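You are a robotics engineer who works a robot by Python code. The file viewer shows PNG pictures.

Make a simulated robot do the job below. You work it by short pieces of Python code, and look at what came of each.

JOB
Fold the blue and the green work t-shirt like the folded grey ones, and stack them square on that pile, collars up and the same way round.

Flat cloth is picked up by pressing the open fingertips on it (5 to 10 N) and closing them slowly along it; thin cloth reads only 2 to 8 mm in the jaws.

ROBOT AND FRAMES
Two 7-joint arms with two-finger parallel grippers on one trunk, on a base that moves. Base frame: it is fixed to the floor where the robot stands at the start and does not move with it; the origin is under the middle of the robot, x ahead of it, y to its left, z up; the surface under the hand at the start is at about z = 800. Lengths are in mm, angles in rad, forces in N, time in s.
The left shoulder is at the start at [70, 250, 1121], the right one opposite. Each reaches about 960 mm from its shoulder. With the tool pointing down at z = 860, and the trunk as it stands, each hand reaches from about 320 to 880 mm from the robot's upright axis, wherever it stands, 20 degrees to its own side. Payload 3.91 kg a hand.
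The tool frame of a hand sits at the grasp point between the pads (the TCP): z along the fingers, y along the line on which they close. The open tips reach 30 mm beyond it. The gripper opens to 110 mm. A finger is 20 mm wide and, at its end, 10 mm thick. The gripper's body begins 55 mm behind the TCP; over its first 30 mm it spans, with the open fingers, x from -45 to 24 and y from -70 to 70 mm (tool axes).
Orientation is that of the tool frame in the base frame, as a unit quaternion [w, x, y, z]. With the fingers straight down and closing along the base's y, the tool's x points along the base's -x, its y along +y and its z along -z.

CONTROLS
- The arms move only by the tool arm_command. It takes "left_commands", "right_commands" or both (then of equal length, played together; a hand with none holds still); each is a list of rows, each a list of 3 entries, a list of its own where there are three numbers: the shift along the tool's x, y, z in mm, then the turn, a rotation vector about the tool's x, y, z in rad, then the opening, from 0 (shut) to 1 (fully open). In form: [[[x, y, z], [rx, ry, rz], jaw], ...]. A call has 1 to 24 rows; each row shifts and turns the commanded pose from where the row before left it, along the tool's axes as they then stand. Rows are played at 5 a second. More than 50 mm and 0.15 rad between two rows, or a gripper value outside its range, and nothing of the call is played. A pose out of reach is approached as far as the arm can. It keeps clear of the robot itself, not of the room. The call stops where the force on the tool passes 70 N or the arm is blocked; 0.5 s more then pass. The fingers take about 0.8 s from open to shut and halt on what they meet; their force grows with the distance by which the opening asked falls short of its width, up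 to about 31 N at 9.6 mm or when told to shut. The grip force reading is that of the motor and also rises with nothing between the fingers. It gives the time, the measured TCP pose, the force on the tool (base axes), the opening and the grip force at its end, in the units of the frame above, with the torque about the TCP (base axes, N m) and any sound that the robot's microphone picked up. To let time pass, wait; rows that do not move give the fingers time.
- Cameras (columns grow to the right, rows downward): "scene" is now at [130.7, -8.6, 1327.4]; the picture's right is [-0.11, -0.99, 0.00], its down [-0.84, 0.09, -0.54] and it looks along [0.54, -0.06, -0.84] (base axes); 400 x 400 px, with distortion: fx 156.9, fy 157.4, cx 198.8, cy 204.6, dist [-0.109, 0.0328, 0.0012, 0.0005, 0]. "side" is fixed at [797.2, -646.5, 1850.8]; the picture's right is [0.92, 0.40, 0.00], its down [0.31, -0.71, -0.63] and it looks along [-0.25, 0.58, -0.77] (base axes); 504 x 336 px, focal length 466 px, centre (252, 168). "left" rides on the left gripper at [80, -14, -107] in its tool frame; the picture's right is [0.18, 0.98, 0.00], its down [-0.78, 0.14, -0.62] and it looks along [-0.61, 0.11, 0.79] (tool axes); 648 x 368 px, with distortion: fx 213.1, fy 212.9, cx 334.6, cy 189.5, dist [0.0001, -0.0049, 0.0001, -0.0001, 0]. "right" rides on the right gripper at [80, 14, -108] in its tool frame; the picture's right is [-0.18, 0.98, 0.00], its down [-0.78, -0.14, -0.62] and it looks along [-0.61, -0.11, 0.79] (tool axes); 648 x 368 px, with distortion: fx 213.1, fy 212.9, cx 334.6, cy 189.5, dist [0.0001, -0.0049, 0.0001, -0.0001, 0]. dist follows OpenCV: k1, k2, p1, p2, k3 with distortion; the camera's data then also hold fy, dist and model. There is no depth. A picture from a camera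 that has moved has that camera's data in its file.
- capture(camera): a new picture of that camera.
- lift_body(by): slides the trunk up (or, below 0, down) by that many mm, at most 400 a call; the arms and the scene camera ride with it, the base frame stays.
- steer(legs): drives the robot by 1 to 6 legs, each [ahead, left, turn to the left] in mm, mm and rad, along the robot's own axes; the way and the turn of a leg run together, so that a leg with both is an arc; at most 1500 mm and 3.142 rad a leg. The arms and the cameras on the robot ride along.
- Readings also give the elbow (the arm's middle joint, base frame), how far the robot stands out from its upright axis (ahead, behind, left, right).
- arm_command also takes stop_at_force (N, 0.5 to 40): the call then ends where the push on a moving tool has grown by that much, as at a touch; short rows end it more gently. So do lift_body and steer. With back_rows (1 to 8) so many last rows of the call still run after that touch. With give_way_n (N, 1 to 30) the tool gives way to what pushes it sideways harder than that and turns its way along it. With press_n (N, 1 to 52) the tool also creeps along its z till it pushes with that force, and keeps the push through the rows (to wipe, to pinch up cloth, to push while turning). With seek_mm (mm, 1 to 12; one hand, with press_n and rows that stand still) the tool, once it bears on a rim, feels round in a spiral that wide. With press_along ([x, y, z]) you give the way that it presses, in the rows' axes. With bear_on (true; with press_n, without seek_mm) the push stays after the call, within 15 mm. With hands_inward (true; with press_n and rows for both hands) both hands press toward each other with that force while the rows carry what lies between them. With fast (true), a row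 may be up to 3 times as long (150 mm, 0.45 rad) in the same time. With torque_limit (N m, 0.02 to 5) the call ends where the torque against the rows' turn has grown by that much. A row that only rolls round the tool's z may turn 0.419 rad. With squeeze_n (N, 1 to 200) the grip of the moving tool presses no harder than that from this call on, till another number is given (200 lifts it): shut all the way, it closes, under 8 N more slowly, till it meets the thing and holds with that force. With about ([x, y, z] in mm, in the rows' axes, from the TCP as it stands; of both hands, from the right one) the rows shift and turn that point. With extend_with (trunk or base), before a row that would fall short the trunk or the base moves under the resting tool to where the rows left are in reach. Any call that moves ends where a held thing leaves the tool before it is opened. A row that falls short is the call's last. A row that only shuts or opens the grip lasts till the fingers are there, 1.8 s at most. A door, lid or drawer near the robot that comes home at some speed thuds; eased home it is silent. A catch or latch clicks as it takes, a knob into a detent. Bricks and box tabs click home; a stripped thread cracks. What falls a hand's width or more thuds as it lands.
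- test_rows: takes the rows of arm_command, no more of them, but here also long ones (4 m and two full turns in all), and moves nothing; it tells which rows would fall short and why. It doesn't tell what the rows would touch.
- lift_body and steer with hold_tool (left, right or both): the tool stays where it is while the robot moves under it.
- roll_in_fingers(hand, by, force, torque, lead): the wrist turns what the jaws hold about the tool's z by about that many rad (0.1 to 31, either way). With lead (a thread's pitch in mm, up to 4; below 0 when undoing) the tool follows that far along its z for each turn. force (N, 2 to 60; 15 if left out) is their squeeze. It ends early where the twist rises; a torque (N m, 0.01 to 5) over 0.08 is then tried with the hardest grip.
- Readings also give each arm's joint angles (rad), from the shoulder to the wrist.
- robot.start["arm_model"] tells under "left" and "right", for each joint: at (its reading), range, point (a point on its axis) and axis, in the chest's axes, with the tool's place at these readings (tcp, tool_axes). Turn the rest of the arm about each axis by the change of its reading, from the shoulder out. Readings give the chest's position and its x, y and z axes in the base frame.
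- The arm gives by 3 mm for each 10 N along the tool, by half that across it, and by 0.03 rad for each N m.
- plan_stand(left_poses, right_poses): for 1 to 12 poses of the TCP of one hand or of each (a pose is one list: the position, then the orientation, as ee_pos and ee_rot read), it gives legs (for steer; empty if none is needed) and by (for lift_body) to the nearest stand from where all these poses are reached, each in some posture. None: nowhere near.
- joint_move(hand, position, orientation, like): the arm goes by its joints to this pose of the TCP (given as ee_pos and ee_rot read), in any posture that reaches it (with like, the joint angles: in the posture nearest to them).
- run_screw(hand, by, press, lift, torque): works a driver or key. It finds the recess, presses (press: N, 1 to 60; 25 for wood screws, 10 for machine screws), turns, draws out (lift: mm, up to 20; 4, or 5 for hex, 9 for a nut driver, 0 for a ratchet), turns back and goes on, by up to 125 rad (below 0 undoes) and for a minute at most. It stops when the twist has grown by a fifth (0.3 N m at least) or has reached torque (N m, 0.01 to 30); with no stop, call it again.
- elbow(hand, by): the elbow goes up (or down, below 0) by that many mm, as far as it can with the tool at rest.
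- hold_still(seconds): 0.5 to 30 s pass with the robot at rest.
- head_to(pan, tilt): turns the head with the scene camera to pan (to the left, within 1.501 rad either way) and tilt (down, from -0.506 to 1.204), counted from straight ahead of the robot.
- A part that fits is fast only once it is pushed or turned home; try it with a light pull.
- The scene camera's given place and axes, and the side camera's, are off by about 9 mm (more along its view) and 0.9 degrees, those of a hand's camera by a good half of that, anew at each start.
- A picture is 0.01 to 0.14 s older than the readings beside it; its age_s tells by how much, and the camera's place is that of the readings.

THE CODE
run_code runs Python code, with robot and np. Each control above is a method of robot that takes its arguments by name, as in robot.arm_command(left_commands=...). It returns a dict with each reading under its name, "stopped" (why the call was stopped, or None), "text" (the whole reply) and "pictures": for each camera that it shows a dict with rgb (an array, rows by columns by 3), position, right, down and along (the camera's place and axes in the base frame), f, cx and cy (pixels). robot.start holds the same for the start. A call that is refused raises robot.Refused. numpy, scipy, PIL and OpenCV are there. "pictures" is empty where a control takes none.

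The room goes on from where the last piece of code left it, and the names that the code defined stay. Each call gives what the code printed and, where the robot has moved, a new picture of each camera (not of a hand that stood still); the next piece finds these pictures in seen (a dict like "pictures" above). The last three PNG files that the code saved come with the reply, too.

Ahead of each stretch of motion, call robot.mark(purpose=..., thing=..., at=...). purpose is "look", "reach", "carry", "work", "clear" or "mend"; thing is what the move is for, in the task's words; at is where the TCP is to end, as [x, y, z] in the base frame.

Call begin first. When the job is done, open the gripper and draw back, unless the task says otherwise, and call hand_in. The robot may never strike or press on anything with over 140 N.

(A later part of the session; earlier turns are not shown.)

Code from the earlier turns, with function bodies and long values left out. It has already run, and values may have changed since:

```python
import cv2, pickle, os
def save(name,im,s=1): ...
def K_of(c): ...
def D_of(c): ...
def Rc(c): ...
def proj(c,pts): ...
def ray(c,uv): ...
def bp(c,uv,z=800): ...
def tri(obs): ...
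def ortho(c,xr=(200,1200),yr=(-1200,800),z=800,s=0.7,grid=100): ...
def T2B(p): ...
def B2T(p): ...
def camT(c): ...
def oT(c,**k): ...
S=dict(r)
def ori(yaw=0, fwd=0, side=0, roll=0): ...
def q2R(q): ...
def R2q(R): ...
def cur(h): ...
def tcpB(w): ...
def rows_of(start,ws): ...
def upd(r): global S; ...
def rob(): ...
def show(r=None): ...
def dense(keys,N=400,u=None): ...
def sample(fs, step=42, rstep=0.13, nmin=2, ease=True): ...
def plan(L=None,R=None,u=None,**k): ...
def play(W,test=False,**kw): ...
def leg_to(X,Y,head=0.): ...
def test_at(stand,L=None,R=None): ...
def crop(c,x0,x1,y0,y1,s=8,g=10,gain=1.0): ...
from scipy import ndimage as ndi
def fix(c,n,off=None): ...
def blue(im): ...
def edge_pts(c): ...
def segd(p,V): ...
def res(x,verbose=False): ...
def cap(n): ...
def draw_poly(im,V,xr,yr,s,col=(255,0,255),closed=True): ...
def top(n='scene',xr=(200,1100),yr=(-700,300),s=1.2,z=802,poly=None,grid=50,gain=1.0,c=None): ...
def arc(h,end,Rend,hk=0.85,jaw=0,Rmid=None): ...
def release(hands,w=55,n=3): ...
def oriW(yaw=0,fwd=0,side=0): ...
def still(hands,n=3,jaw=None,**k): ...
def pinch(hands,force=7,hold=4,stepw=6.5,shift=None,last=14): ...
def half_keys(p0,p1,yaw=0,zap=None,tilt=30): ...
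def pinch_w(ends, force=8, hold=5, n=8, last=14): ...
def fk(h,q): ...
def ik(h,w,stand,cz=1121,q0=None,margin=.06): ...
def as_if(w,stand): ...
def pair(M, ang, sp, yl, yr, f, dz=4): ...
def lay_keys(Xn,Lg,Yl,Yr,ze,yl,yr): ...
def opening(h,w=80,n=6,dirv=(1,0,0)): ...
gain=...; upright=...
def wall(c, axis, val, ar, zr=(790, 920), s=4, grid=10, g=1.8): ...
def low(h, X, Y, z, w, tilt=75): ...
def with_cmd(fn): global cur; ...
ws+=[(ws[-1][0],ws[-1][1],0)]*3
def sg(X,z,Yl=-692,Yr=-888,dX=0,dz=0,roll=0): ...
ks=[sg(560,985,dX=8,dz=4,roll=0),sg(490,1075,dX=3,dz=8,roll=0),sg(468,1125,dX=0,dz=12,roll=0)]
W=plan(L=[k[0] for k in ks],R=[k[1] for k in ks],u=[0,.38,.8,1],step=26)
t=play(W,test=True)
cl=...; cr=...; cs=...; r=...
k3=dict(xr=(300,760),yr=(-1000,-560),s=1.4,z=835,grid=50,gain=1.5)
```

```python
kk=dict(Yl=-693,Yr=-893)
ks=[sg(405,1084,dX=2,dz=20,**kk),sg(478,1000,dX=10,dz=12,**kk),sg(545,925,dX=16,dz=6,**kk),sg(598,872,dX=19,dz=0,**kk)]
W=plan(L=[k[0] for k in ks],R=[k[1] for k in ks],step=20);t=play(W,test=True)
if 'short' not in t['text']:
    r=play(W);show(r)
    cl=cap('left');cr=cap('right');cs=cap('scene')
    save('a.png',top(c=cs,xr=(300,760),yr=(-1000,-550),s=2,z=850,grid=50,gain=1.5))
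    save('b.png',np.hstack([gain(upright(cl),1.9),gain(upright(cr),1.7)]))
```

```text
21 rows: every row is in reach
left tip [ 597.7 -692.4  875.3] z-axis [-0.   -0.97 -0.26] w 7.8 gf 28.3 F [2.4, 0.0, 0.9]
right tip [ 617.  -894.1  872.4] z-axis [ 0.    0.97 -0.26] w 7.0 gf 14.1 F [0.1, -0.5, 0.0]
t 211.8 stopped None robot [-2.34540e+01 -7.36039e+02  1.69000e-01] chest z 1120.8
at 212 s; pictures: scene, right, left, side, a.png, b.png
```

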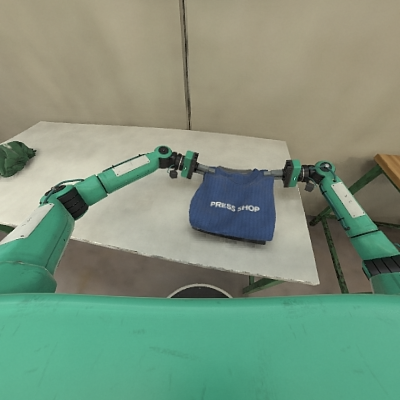

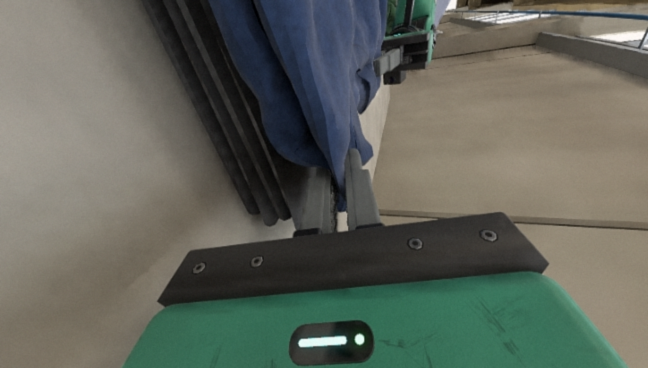

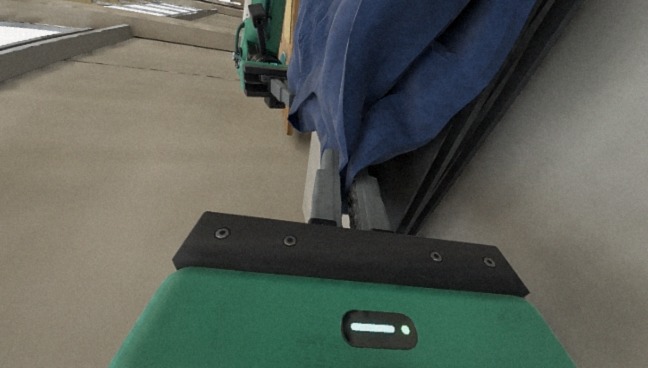

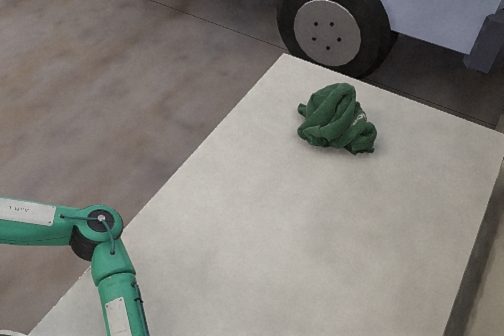

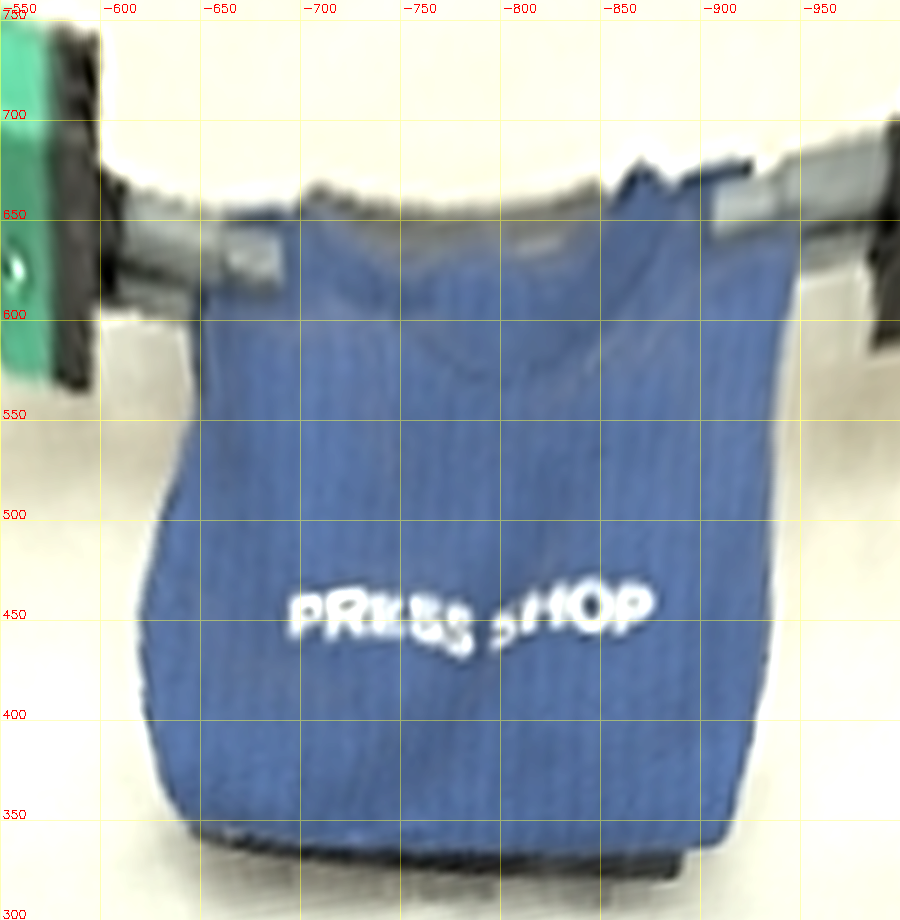

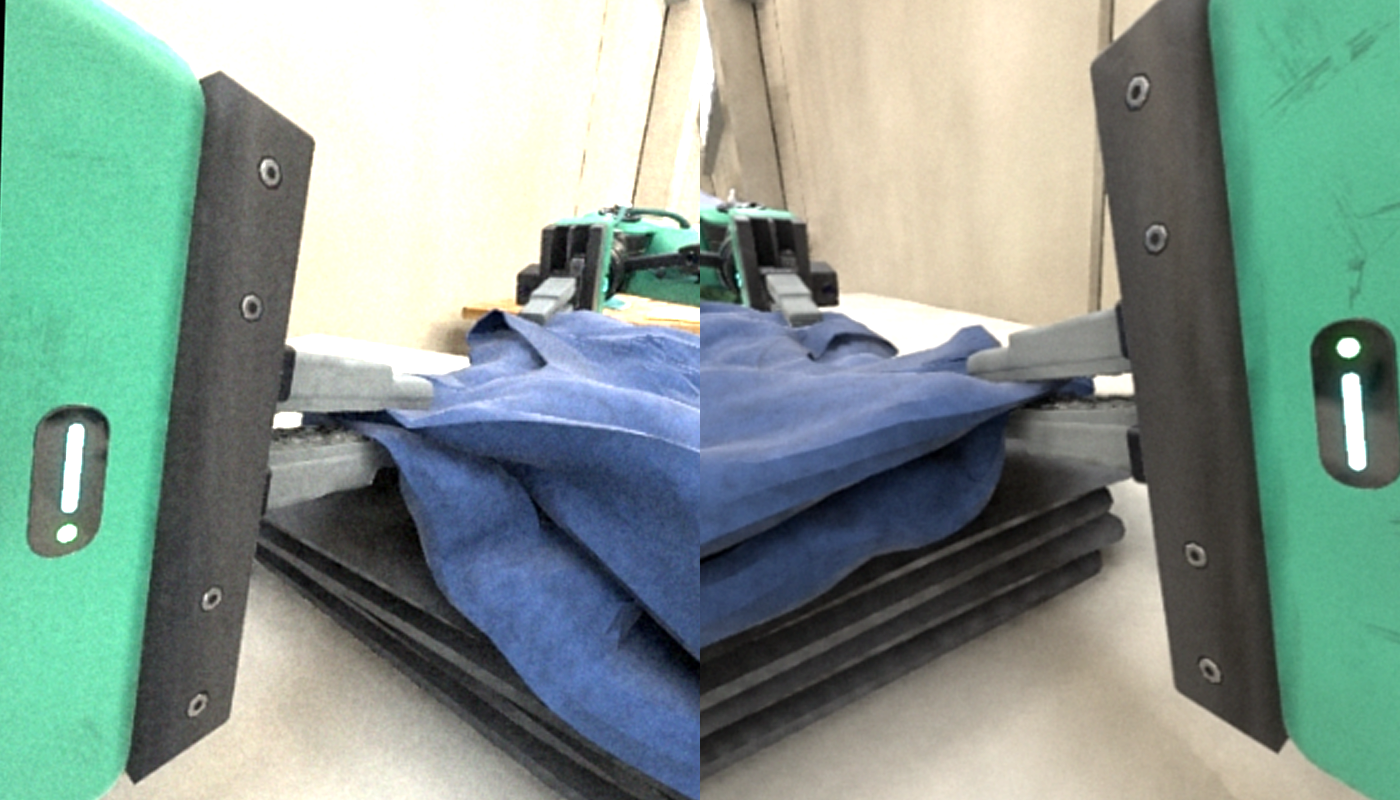

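```python
ks=[sg(613,864,dX=18,dz=-1,Yl=-692,Yr=-892)]
r=play(plan(L=[k[0] for k in ks],R=[k[1] for k in ks],step=6));show(r)
cl=cap('left');cr=cap('right');cs=cap('scene')
save('a.png',top(c=cs,xr=(300,760),yr=(-1000,-550),s=2,z=855,grid=50,gain=1.5))
def rot_full(c,g=1.8,s=1.7):
    a=np.degrees(np.arctan2(c['right'][2],-c['down'][2]))
    M=cv2.getRotationMatrix2D((324,184),a,s);M[:,2]+=np.array([350-324,560-184])
    return gain(cv2.warpAffine(c['rgb'],M,(700,1120),flags=cv2.INTER_CUBIC),g)
save('b.png',np.hstack([rot_full(cl,1.9),rot_full(cr,1.7)]))
```

```text
left tip [ 613.4 -692.7  866.4] z-axis [-0.   -0.96 -0.27] w 7.8 gf 28.4 F [2.3, -0.3, 1.1]
right tip [ 631.3 -891.8  863.5] z-axis [-0.01  0.97 -0.26] w 7.0 gf 14.4 F [-0.2, -0.3, -0.2]
t 213.2 stopped None robot [-2.34540e+01 -7.36039e+02  1.69000e-01] chest z 1120.2
at 214 s; pictures: scene, right, left, side, a.png, b.png
```

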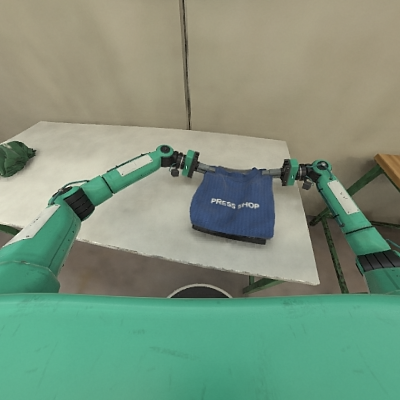

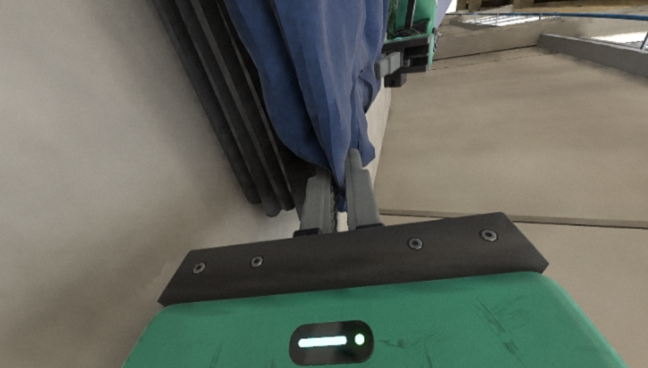

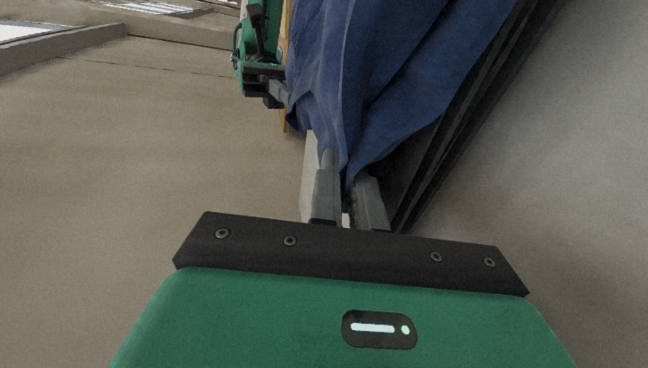

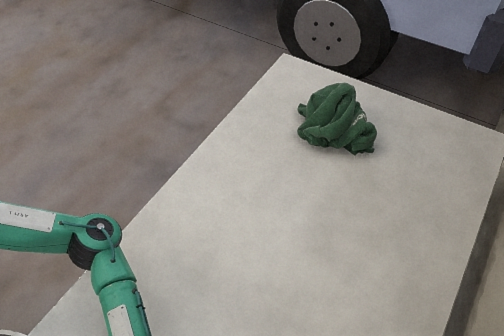

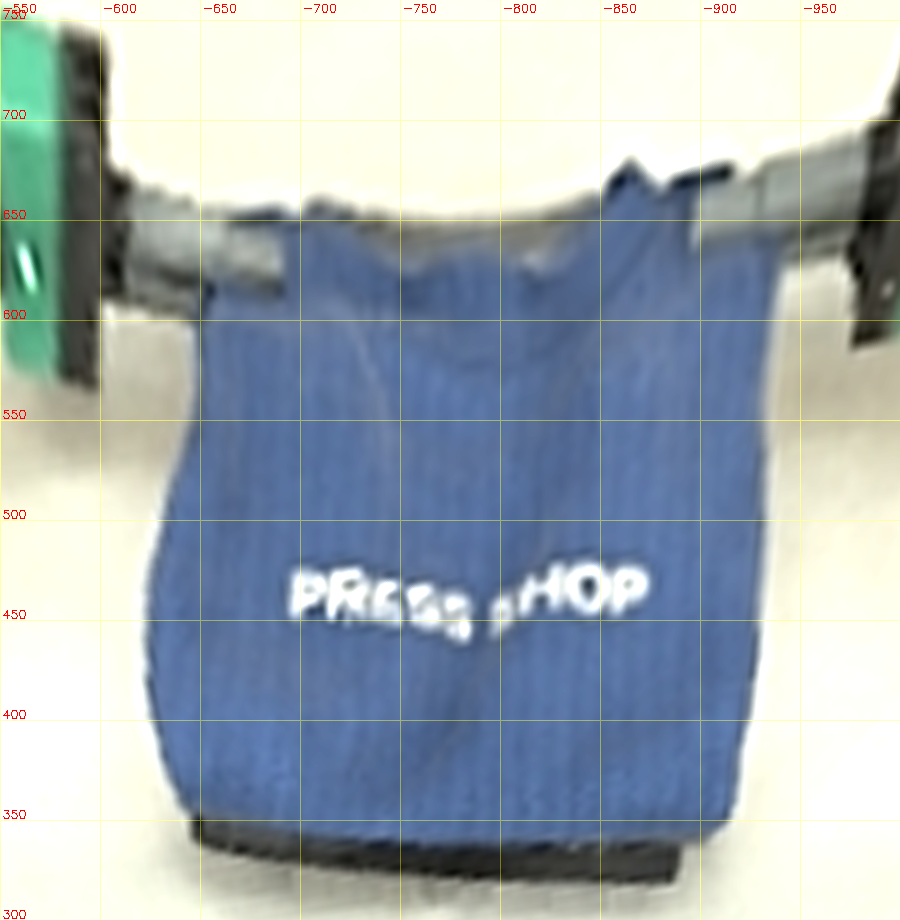

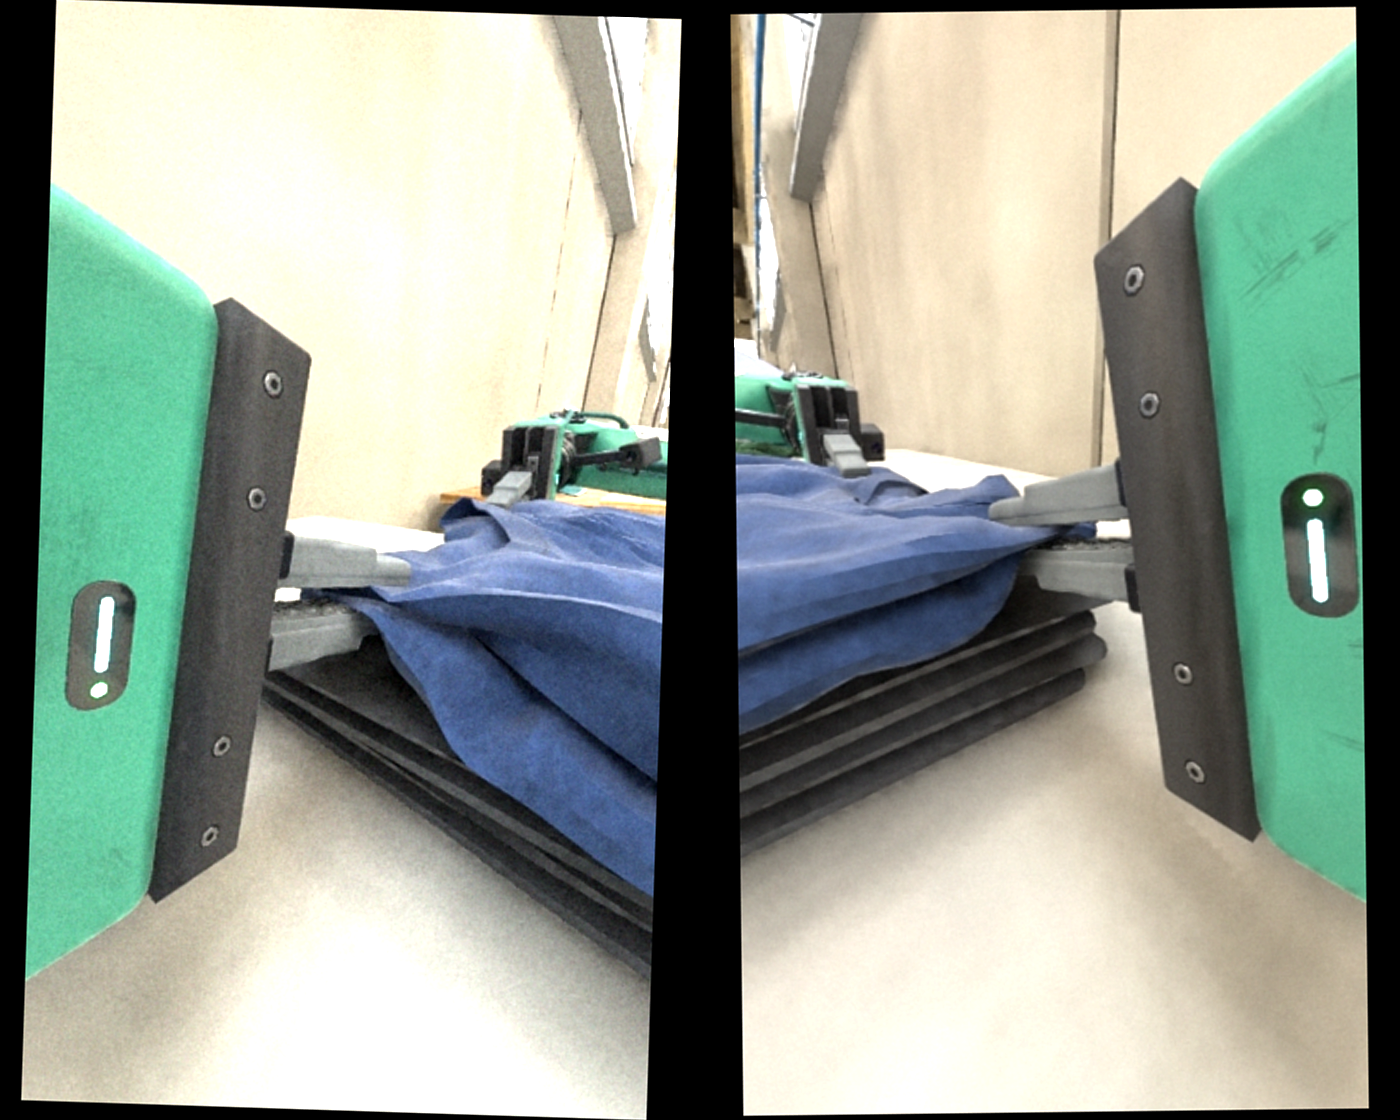

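```python
ws=[low('left',613,-691,z,w) for z,w in ((859,18),(856,32),(854,46),(853,56))]
ws+=[low('left',613+d,-691+e,853,56) for d,e in ((6,0),(16,0),(28,1),(40,2),(52,4),(63,6),(72,8))]
r=play({'left':ws},stop_at_force=6.0);show(r)
cl=cap('left');cr=cap('right');cs=cap('scene')
save('a.png',top(c=cs,xr=(300,760),yr=(-1000,-550),s=2,z=855,grid=50,gain=1.5))
save('b.png',np.hstack([gain(upright(cl),1.9),gain(upright(cr),1.7)]))
```

```text
STOPPED stopped in row 4 (left hand): the force on the tool changed by as much as was asked; the commanded pose now lies on the row's line, as far along as the tool got
left tip [ 612.5 -694.7  876.5] z-axis [ 0.01 -0.97 -0.24] w 53.7 gf 0.0 F [2.0, -0.8, 13.5]
right tip [ 630.6 -891.3  863.2] z-axis [-0.01  0.97 -0.26] w 7.0 gf 14.4 F [0.2, -0.5, -0.1]
t 215.2 stopped stopped in row 4 (left hand): the force on the tool changed by as much as was asked; the commanded pose now lies on the row's line, as far along as the tool got robot [-2.34540e+01 -7.36039e+02  1.69000e-01] chest z 1120.5
at 216 s; pictures: scene, left, side, a.png, b.png
```

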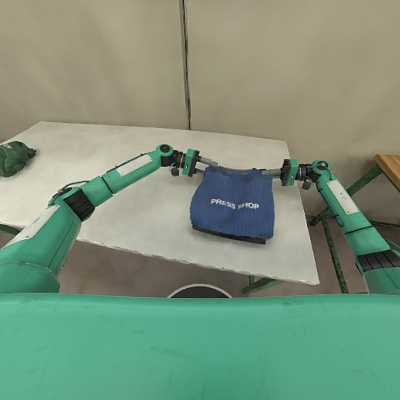

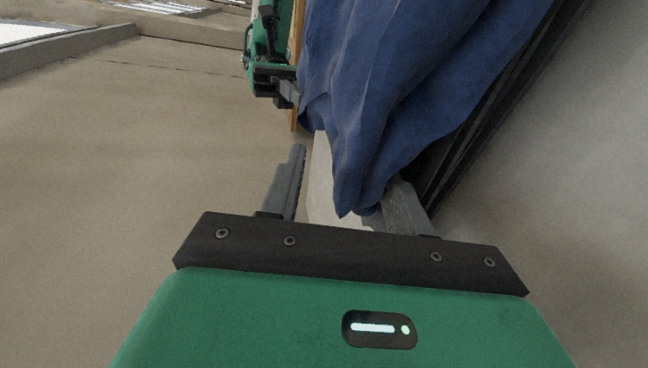

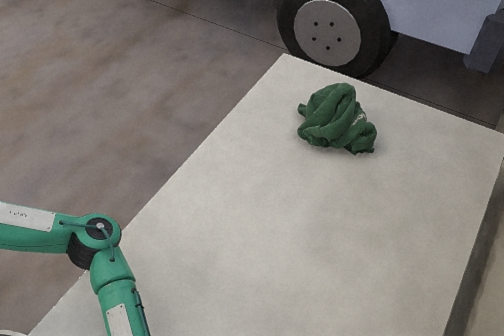

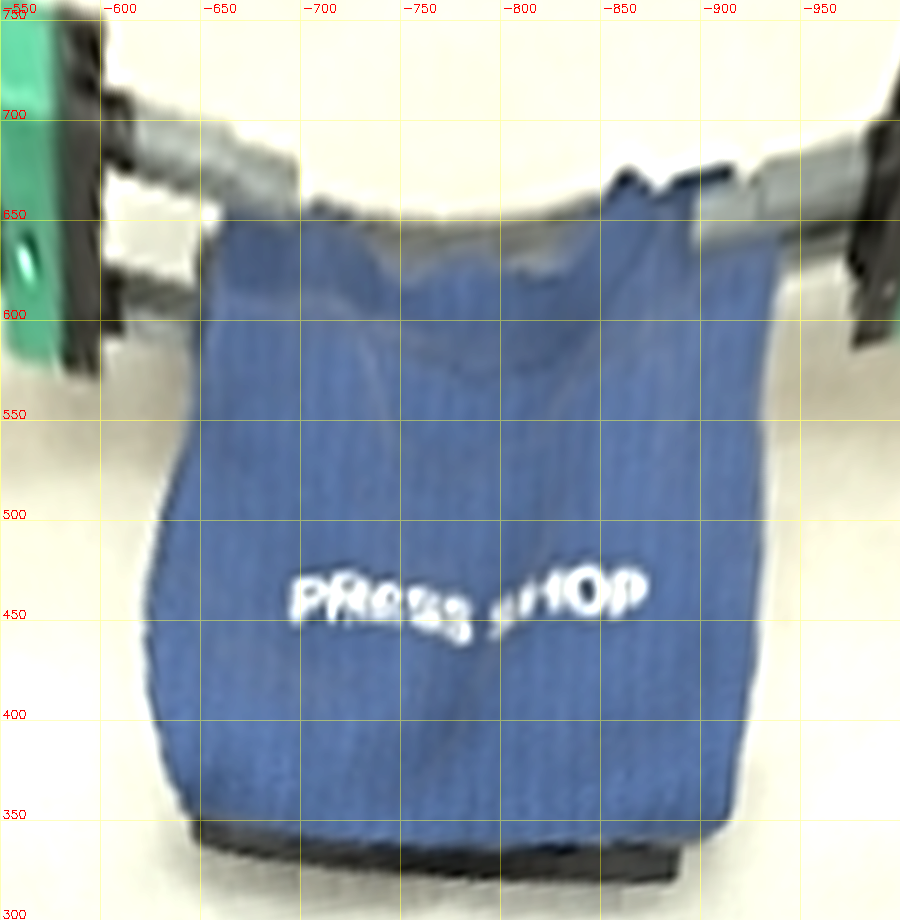

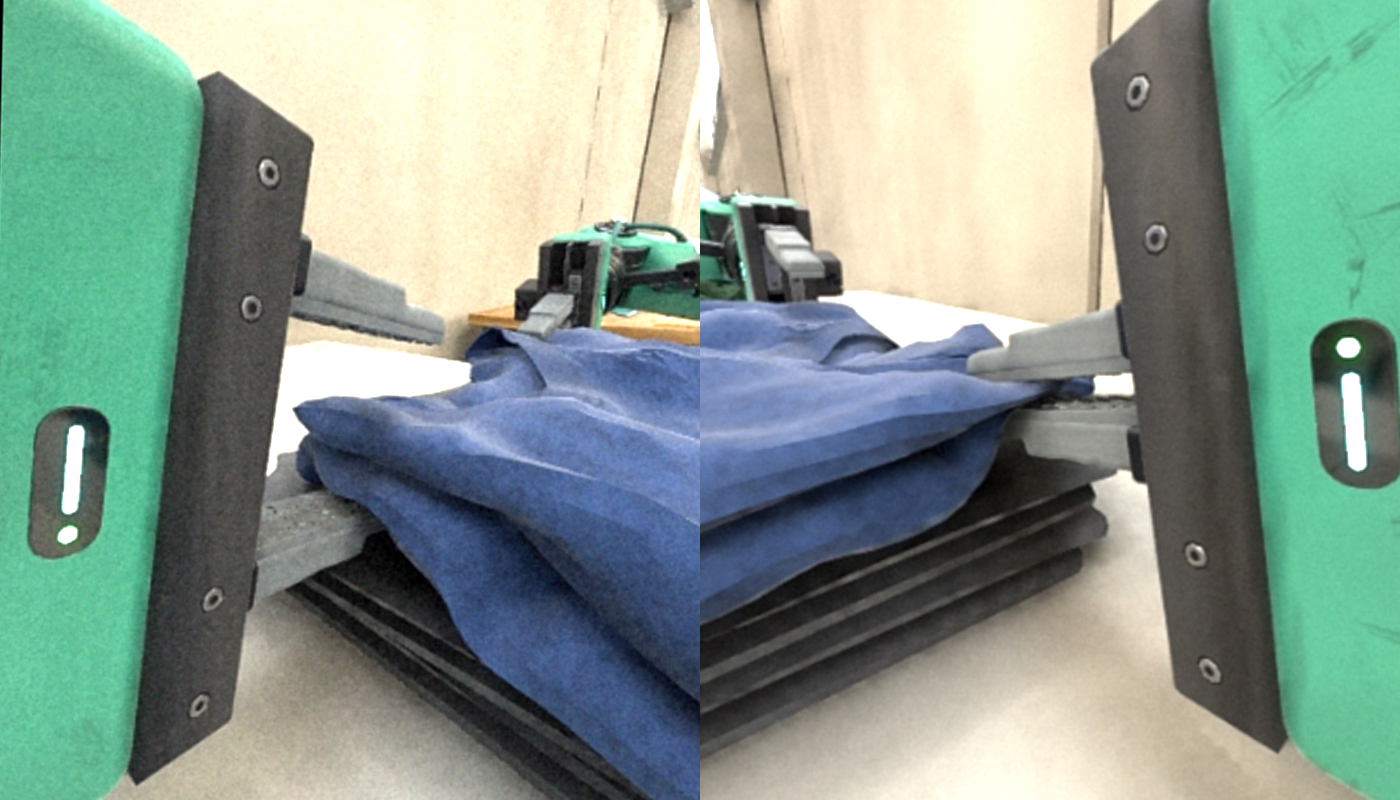

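```python
p,Rl,j=cur('left')
r=play({'left':[(p+(0,0,4),Rl,54),(p+(0,0,6),Rl,54)]});show(r)
if S['left_wrist_force'][2]<3:
    p,Rl,j=cur('left')
    r=play({'left':[(p+(d,e,0),Rl,54) for d,e in ((6,0),(16,0),(28,1),(40,2),(52,4),(62,6))]},stop_at_force=6.0);show(r)
cl=cap('left');cr=cap('right');cs=cap('scene')
save('a.png',top(c=cs,xr=(300,760),yr=(-1000,-550),s=2,z=855,grid=50,gain=1.5))
save('b.png',np.hstack([gain(upright(cl),1.9),gain(upright(cr),1.7)]))
```

```text
left tip [ 612.8 -695.6  878.1] z-axis [ 0.   -0.97 -0.25] w 55.1 gf 0.1 F [2.6, -2.4, 4.8]
right tip [ 631.  -891.4  863.2] z-axis [-0.01  0.97 -0.26] w 7.0 gf 14.1 F [-0.1, -0.5, 0.1]
t 220.3 stopped None robot [-2.34540e+01 -7.36039e+02  1.69000e-01] chest z 1120.2
at 221 s; pictures: scene, side, a.png, b.png
```

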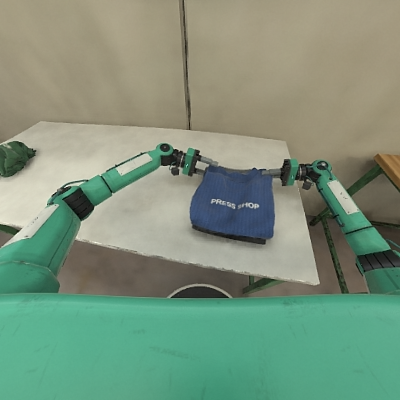

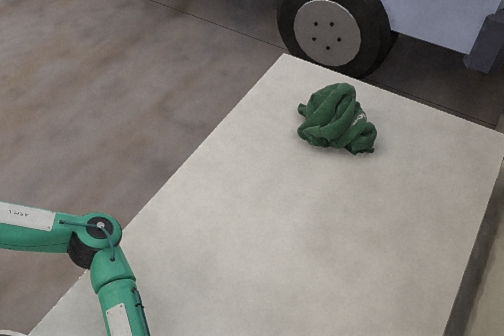

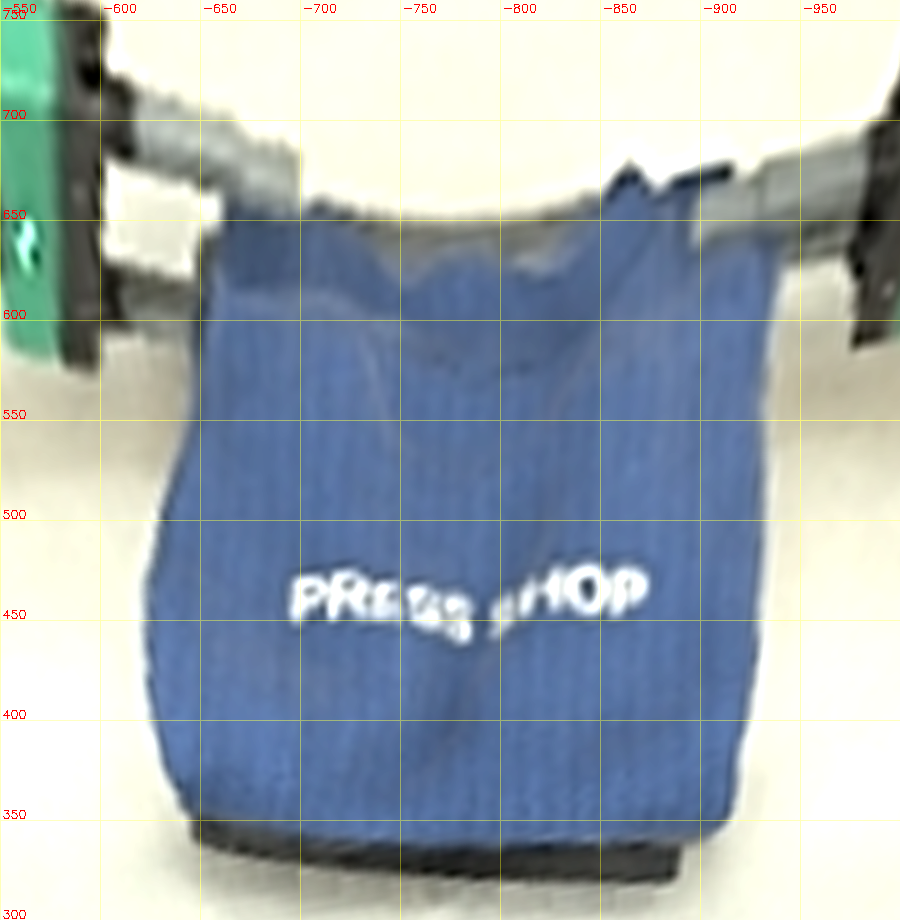

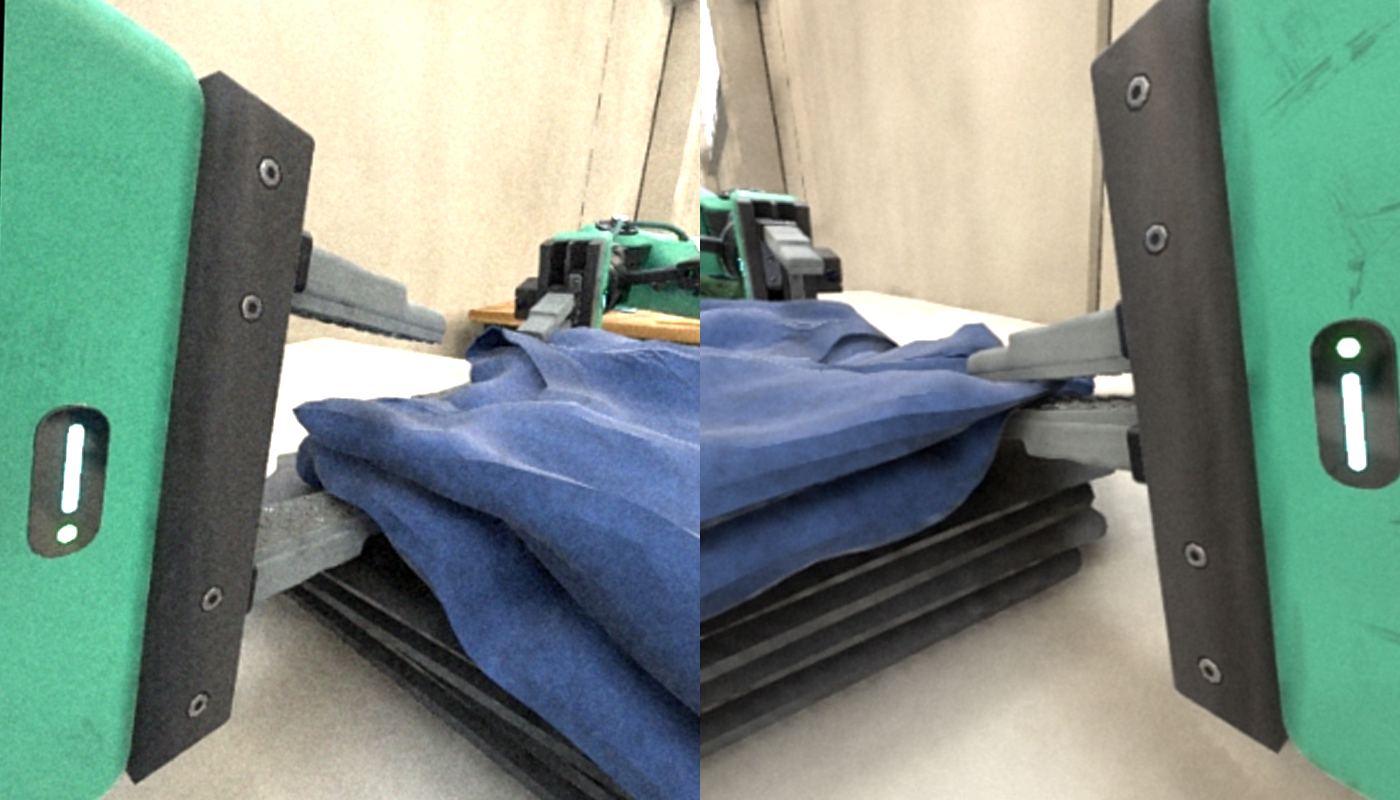

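```python
p,Rl,j=cur('left')
r=play({'left':[(p+(d,e,z),Rl,54) for d,e,z in ((0,0,5),(5,0,5),(15,0,5),(27,1,5),(39,2,5),(51,4,5),(61,6,5))]},stop_at_force=8.0);show(r)
cl=cap('left');cr=cap('right');cs=cap('scene')
save('a.png',top(c=cs,xr=(300,760),yr=(-1000,-550),s=2,z=855,grid=50,gain=1.5))
save('b.png',np.hstack([gain(upright(cl),1.9),gain(upright(cr),1.7)]))
```

```text
left tip [ 673.  -688.5  881.8] z-axis [ 0.01 -0.97 -0.26] w 55.8 gf 0.1 F [2.6, -0.3, 0.9]
right tip [ 631.  -891.3  863.2] z-axis [-0.01  0.97 -0.26] w 7.0 gf 14.2 F [-0.1, -0.5, 0.2]
t 224.2 stopped None robot [-2.34540e+01 -7.36039e+02  1.69000e-01] chest z 1120.4
at 225 s; pictures: scene, left, side, a.png, b.png
```

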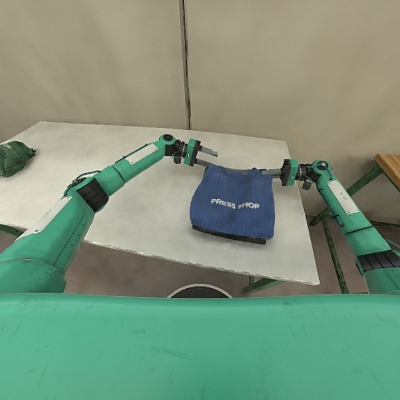

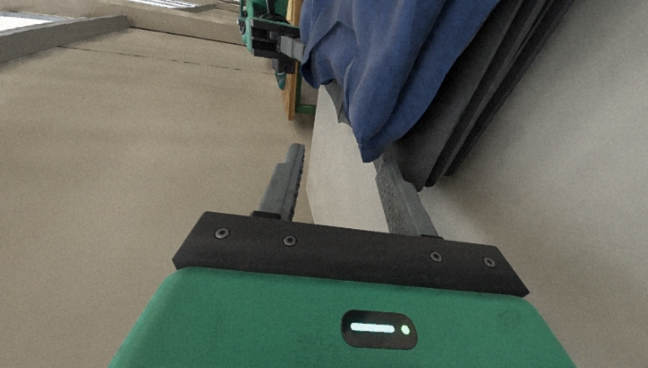

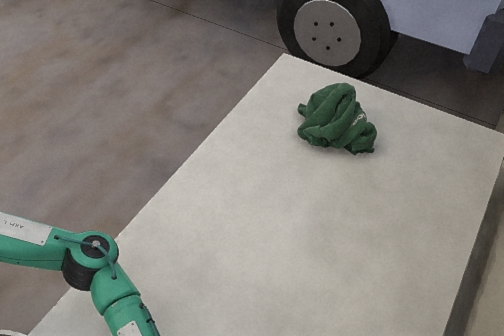

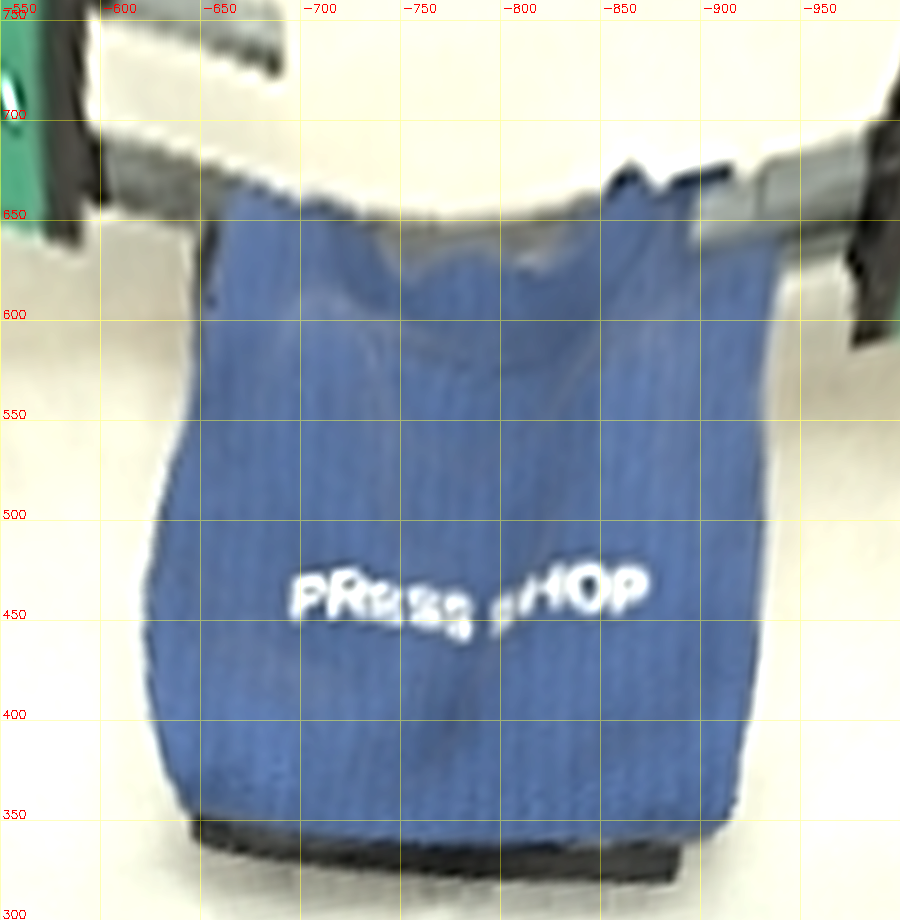

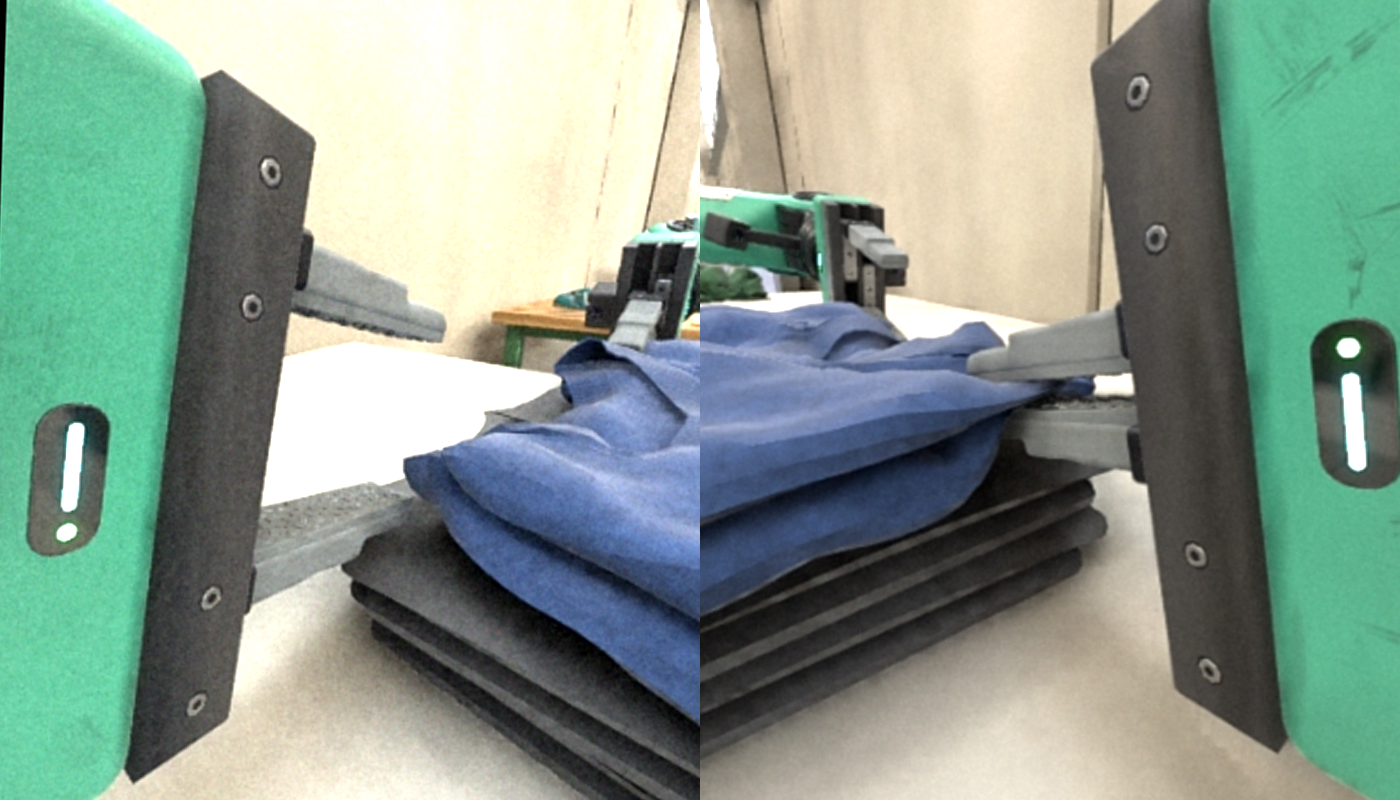

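```python
robot.mark(purpose="clear",thing="blue t-shirt on the pile",at=tcpB(((600,-560,960),oriW(0,0,-30),56)))
pl,Rl,_=cur('left')
Rw=[low('right',631,-892,z,w) for z,w in ((859,16),(857,26),(855,36),(853,40))]
Rw+=[low('right',631+d,-892-e,852,40) for d,e in ((6,0),(17,0),(30,1),(43,3),(56,7),(66,14))]
Lw=[(pl+(d,e,0),Rl,56) for d,e in ((1,0),(3,0),(5,0),(8,0),(11,1),(14,2),(17,4),(19,7),(21,12),(22,20))]
r=play({'left':Lw,'right':Rw});show(r)
L=[((685,-620,915),oriW(0,0,-62),56),((520,-575,965),oriW(0,0,-25),56)]
R=[((690,-950,910),oriW(0,0,62),56),((520,-985,965),oriW(0,0,25),56)]
W=plan(L=L,R=R,u=[0,.3,1],step=40);t=play(W,test=True)
if 'short' not in t['text']:
    r=play(W);show(r)
cl=cap('left');cr=cap('right');cs=cap('scene')
k3=dict(xr=(300,740),yr=(-990,-570),s=1.6,z=860,grid=50,gain=1.6)
save('a.png',np.hstack([top(c=cl,**k3),top(c=cr,**k3)]));save('b.png',top(c=cs,**k3))
```

```text
left tip [ 695.7 -668.3  881.5] z-axis [ 0.01 -0.97 -0.26] w 55.8 gf 0.1 F [2.7, -0.3, 0.9]
right tip [ 696.7 -901.1  871.8] z-axis [ 0.    0.97 -0.26] w 39.8 gf 0.2 F [0.1, -0.3, -0.1]
t 227.2 stopped None robot [-2.34540e+01 -7.36039e+02  1.69000e-01] chest z 1120.3
9 rows: every row is in reach
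left tip [ 520.  -574.8  964.9] z-axis [ 0.   -0.42 -0.91] w 55.8 gf 0.1 F [1.2, -0.7, 0.7]
right tip [ 520.8 -984.5  966. ] z-axis [-0.01  0.42 -0.91] w 55.8 gf 0.0 F [0.7, -0.1, -0.3]
t 230.0 stopped None robot [-2.34540e+01 -7.36039e+02  1.69000e-01] chest z 1119.7
at 230 s; pictures: scene, right, left, side, a.png, b.png
```

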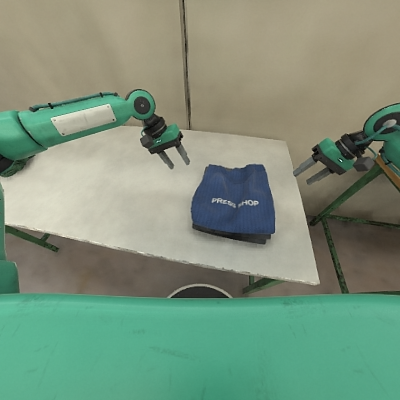

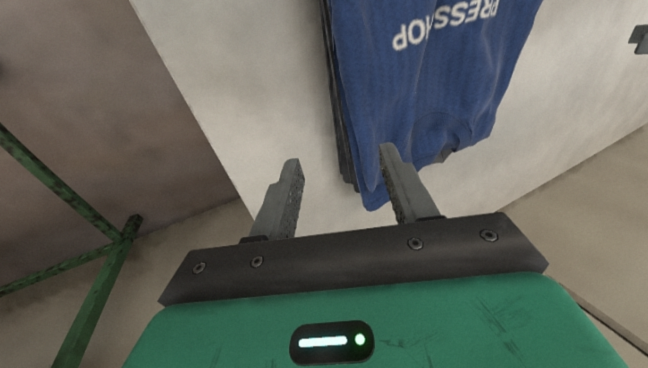

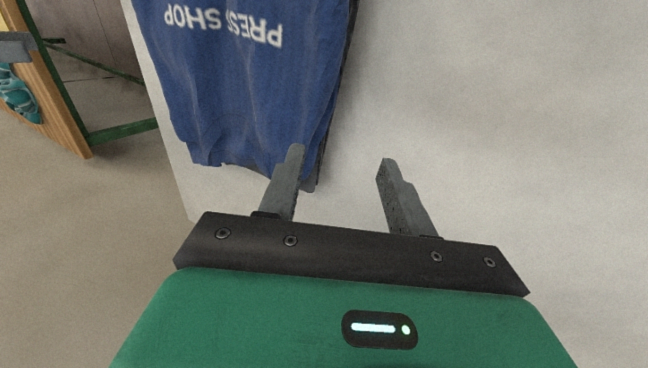

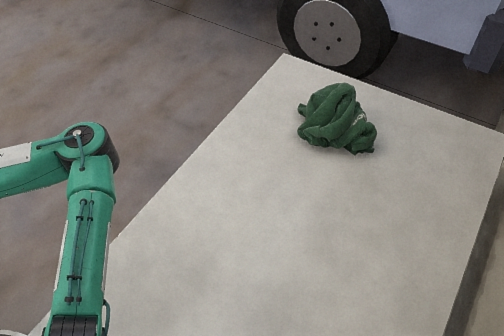

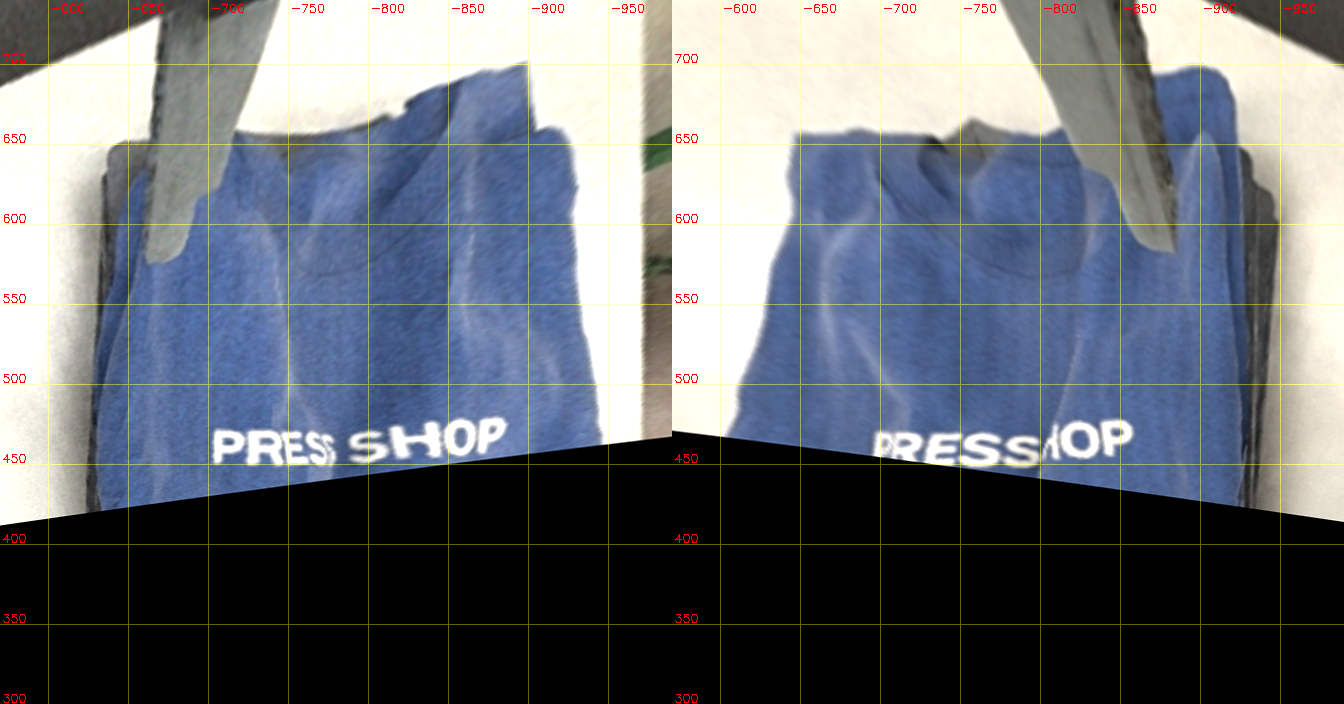

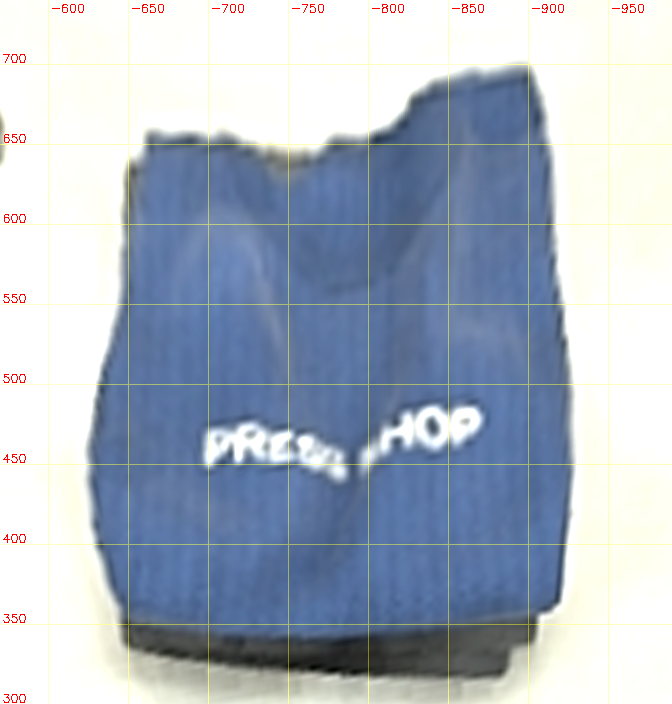

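```python
def outline(c,maskf,z,xr=(250,800),yr=(-1050,-520),s=1.):
    im=oT(c,xr=xr,yr=yr,s=s,z=z,grid=0);m=maskf(im);l,n=ndi.label(m);m=ndi.binary_fill_holes(l==(np.argmax(np.bincount(l.ravel())[1:])+1))
    v,u=np.nonzero(m);pts=np.c_[xr[1]-v/s,yr[1]-u/s].astype(np.float32)
    (cx,cy),(a,b),ang=cv2.minAreaRect(pts)
    return dict(centre=np.round([cx,cy]),centroid=np.round(pts.mean(0)),size=np.round([a,b]),ang=round(ang,1),fill=round(len(pts)/s/s/a/b,3))
for z in(850,860,870):print(z,outline(cs,blue,z))
save('a.png',crop(cs,180,290,150,255,9,10,1.7))
save('b.png',np.hstack([crop(cl,120,370,0,210,3,0,2.0),crop(cr,300,550,0,210,3,0,1.8)]))
```

```text
850 {'centre': array([ 520., -773.]), 'centroid': array([ 509., -784.], dtype=float32), 'size': array([352., 307.]), 'ang': 4.6, 'fill': 0.842}
860 {'centre': array([ 511., -772.]), 'centroid': array([ 500., -783.], dtype=float32), 'size': array([344., 301.]), 'ang': 4.7, 'fill': 0.841}
870 {'centre': array([ 503., -771.]), 'centroid': array([ 492., -781.], dtype=float32), 'size': array([337., 294.]), 'ang': 4.6, 'fill': 0.842}
at 230 s; pictures: a.png, b.png
```

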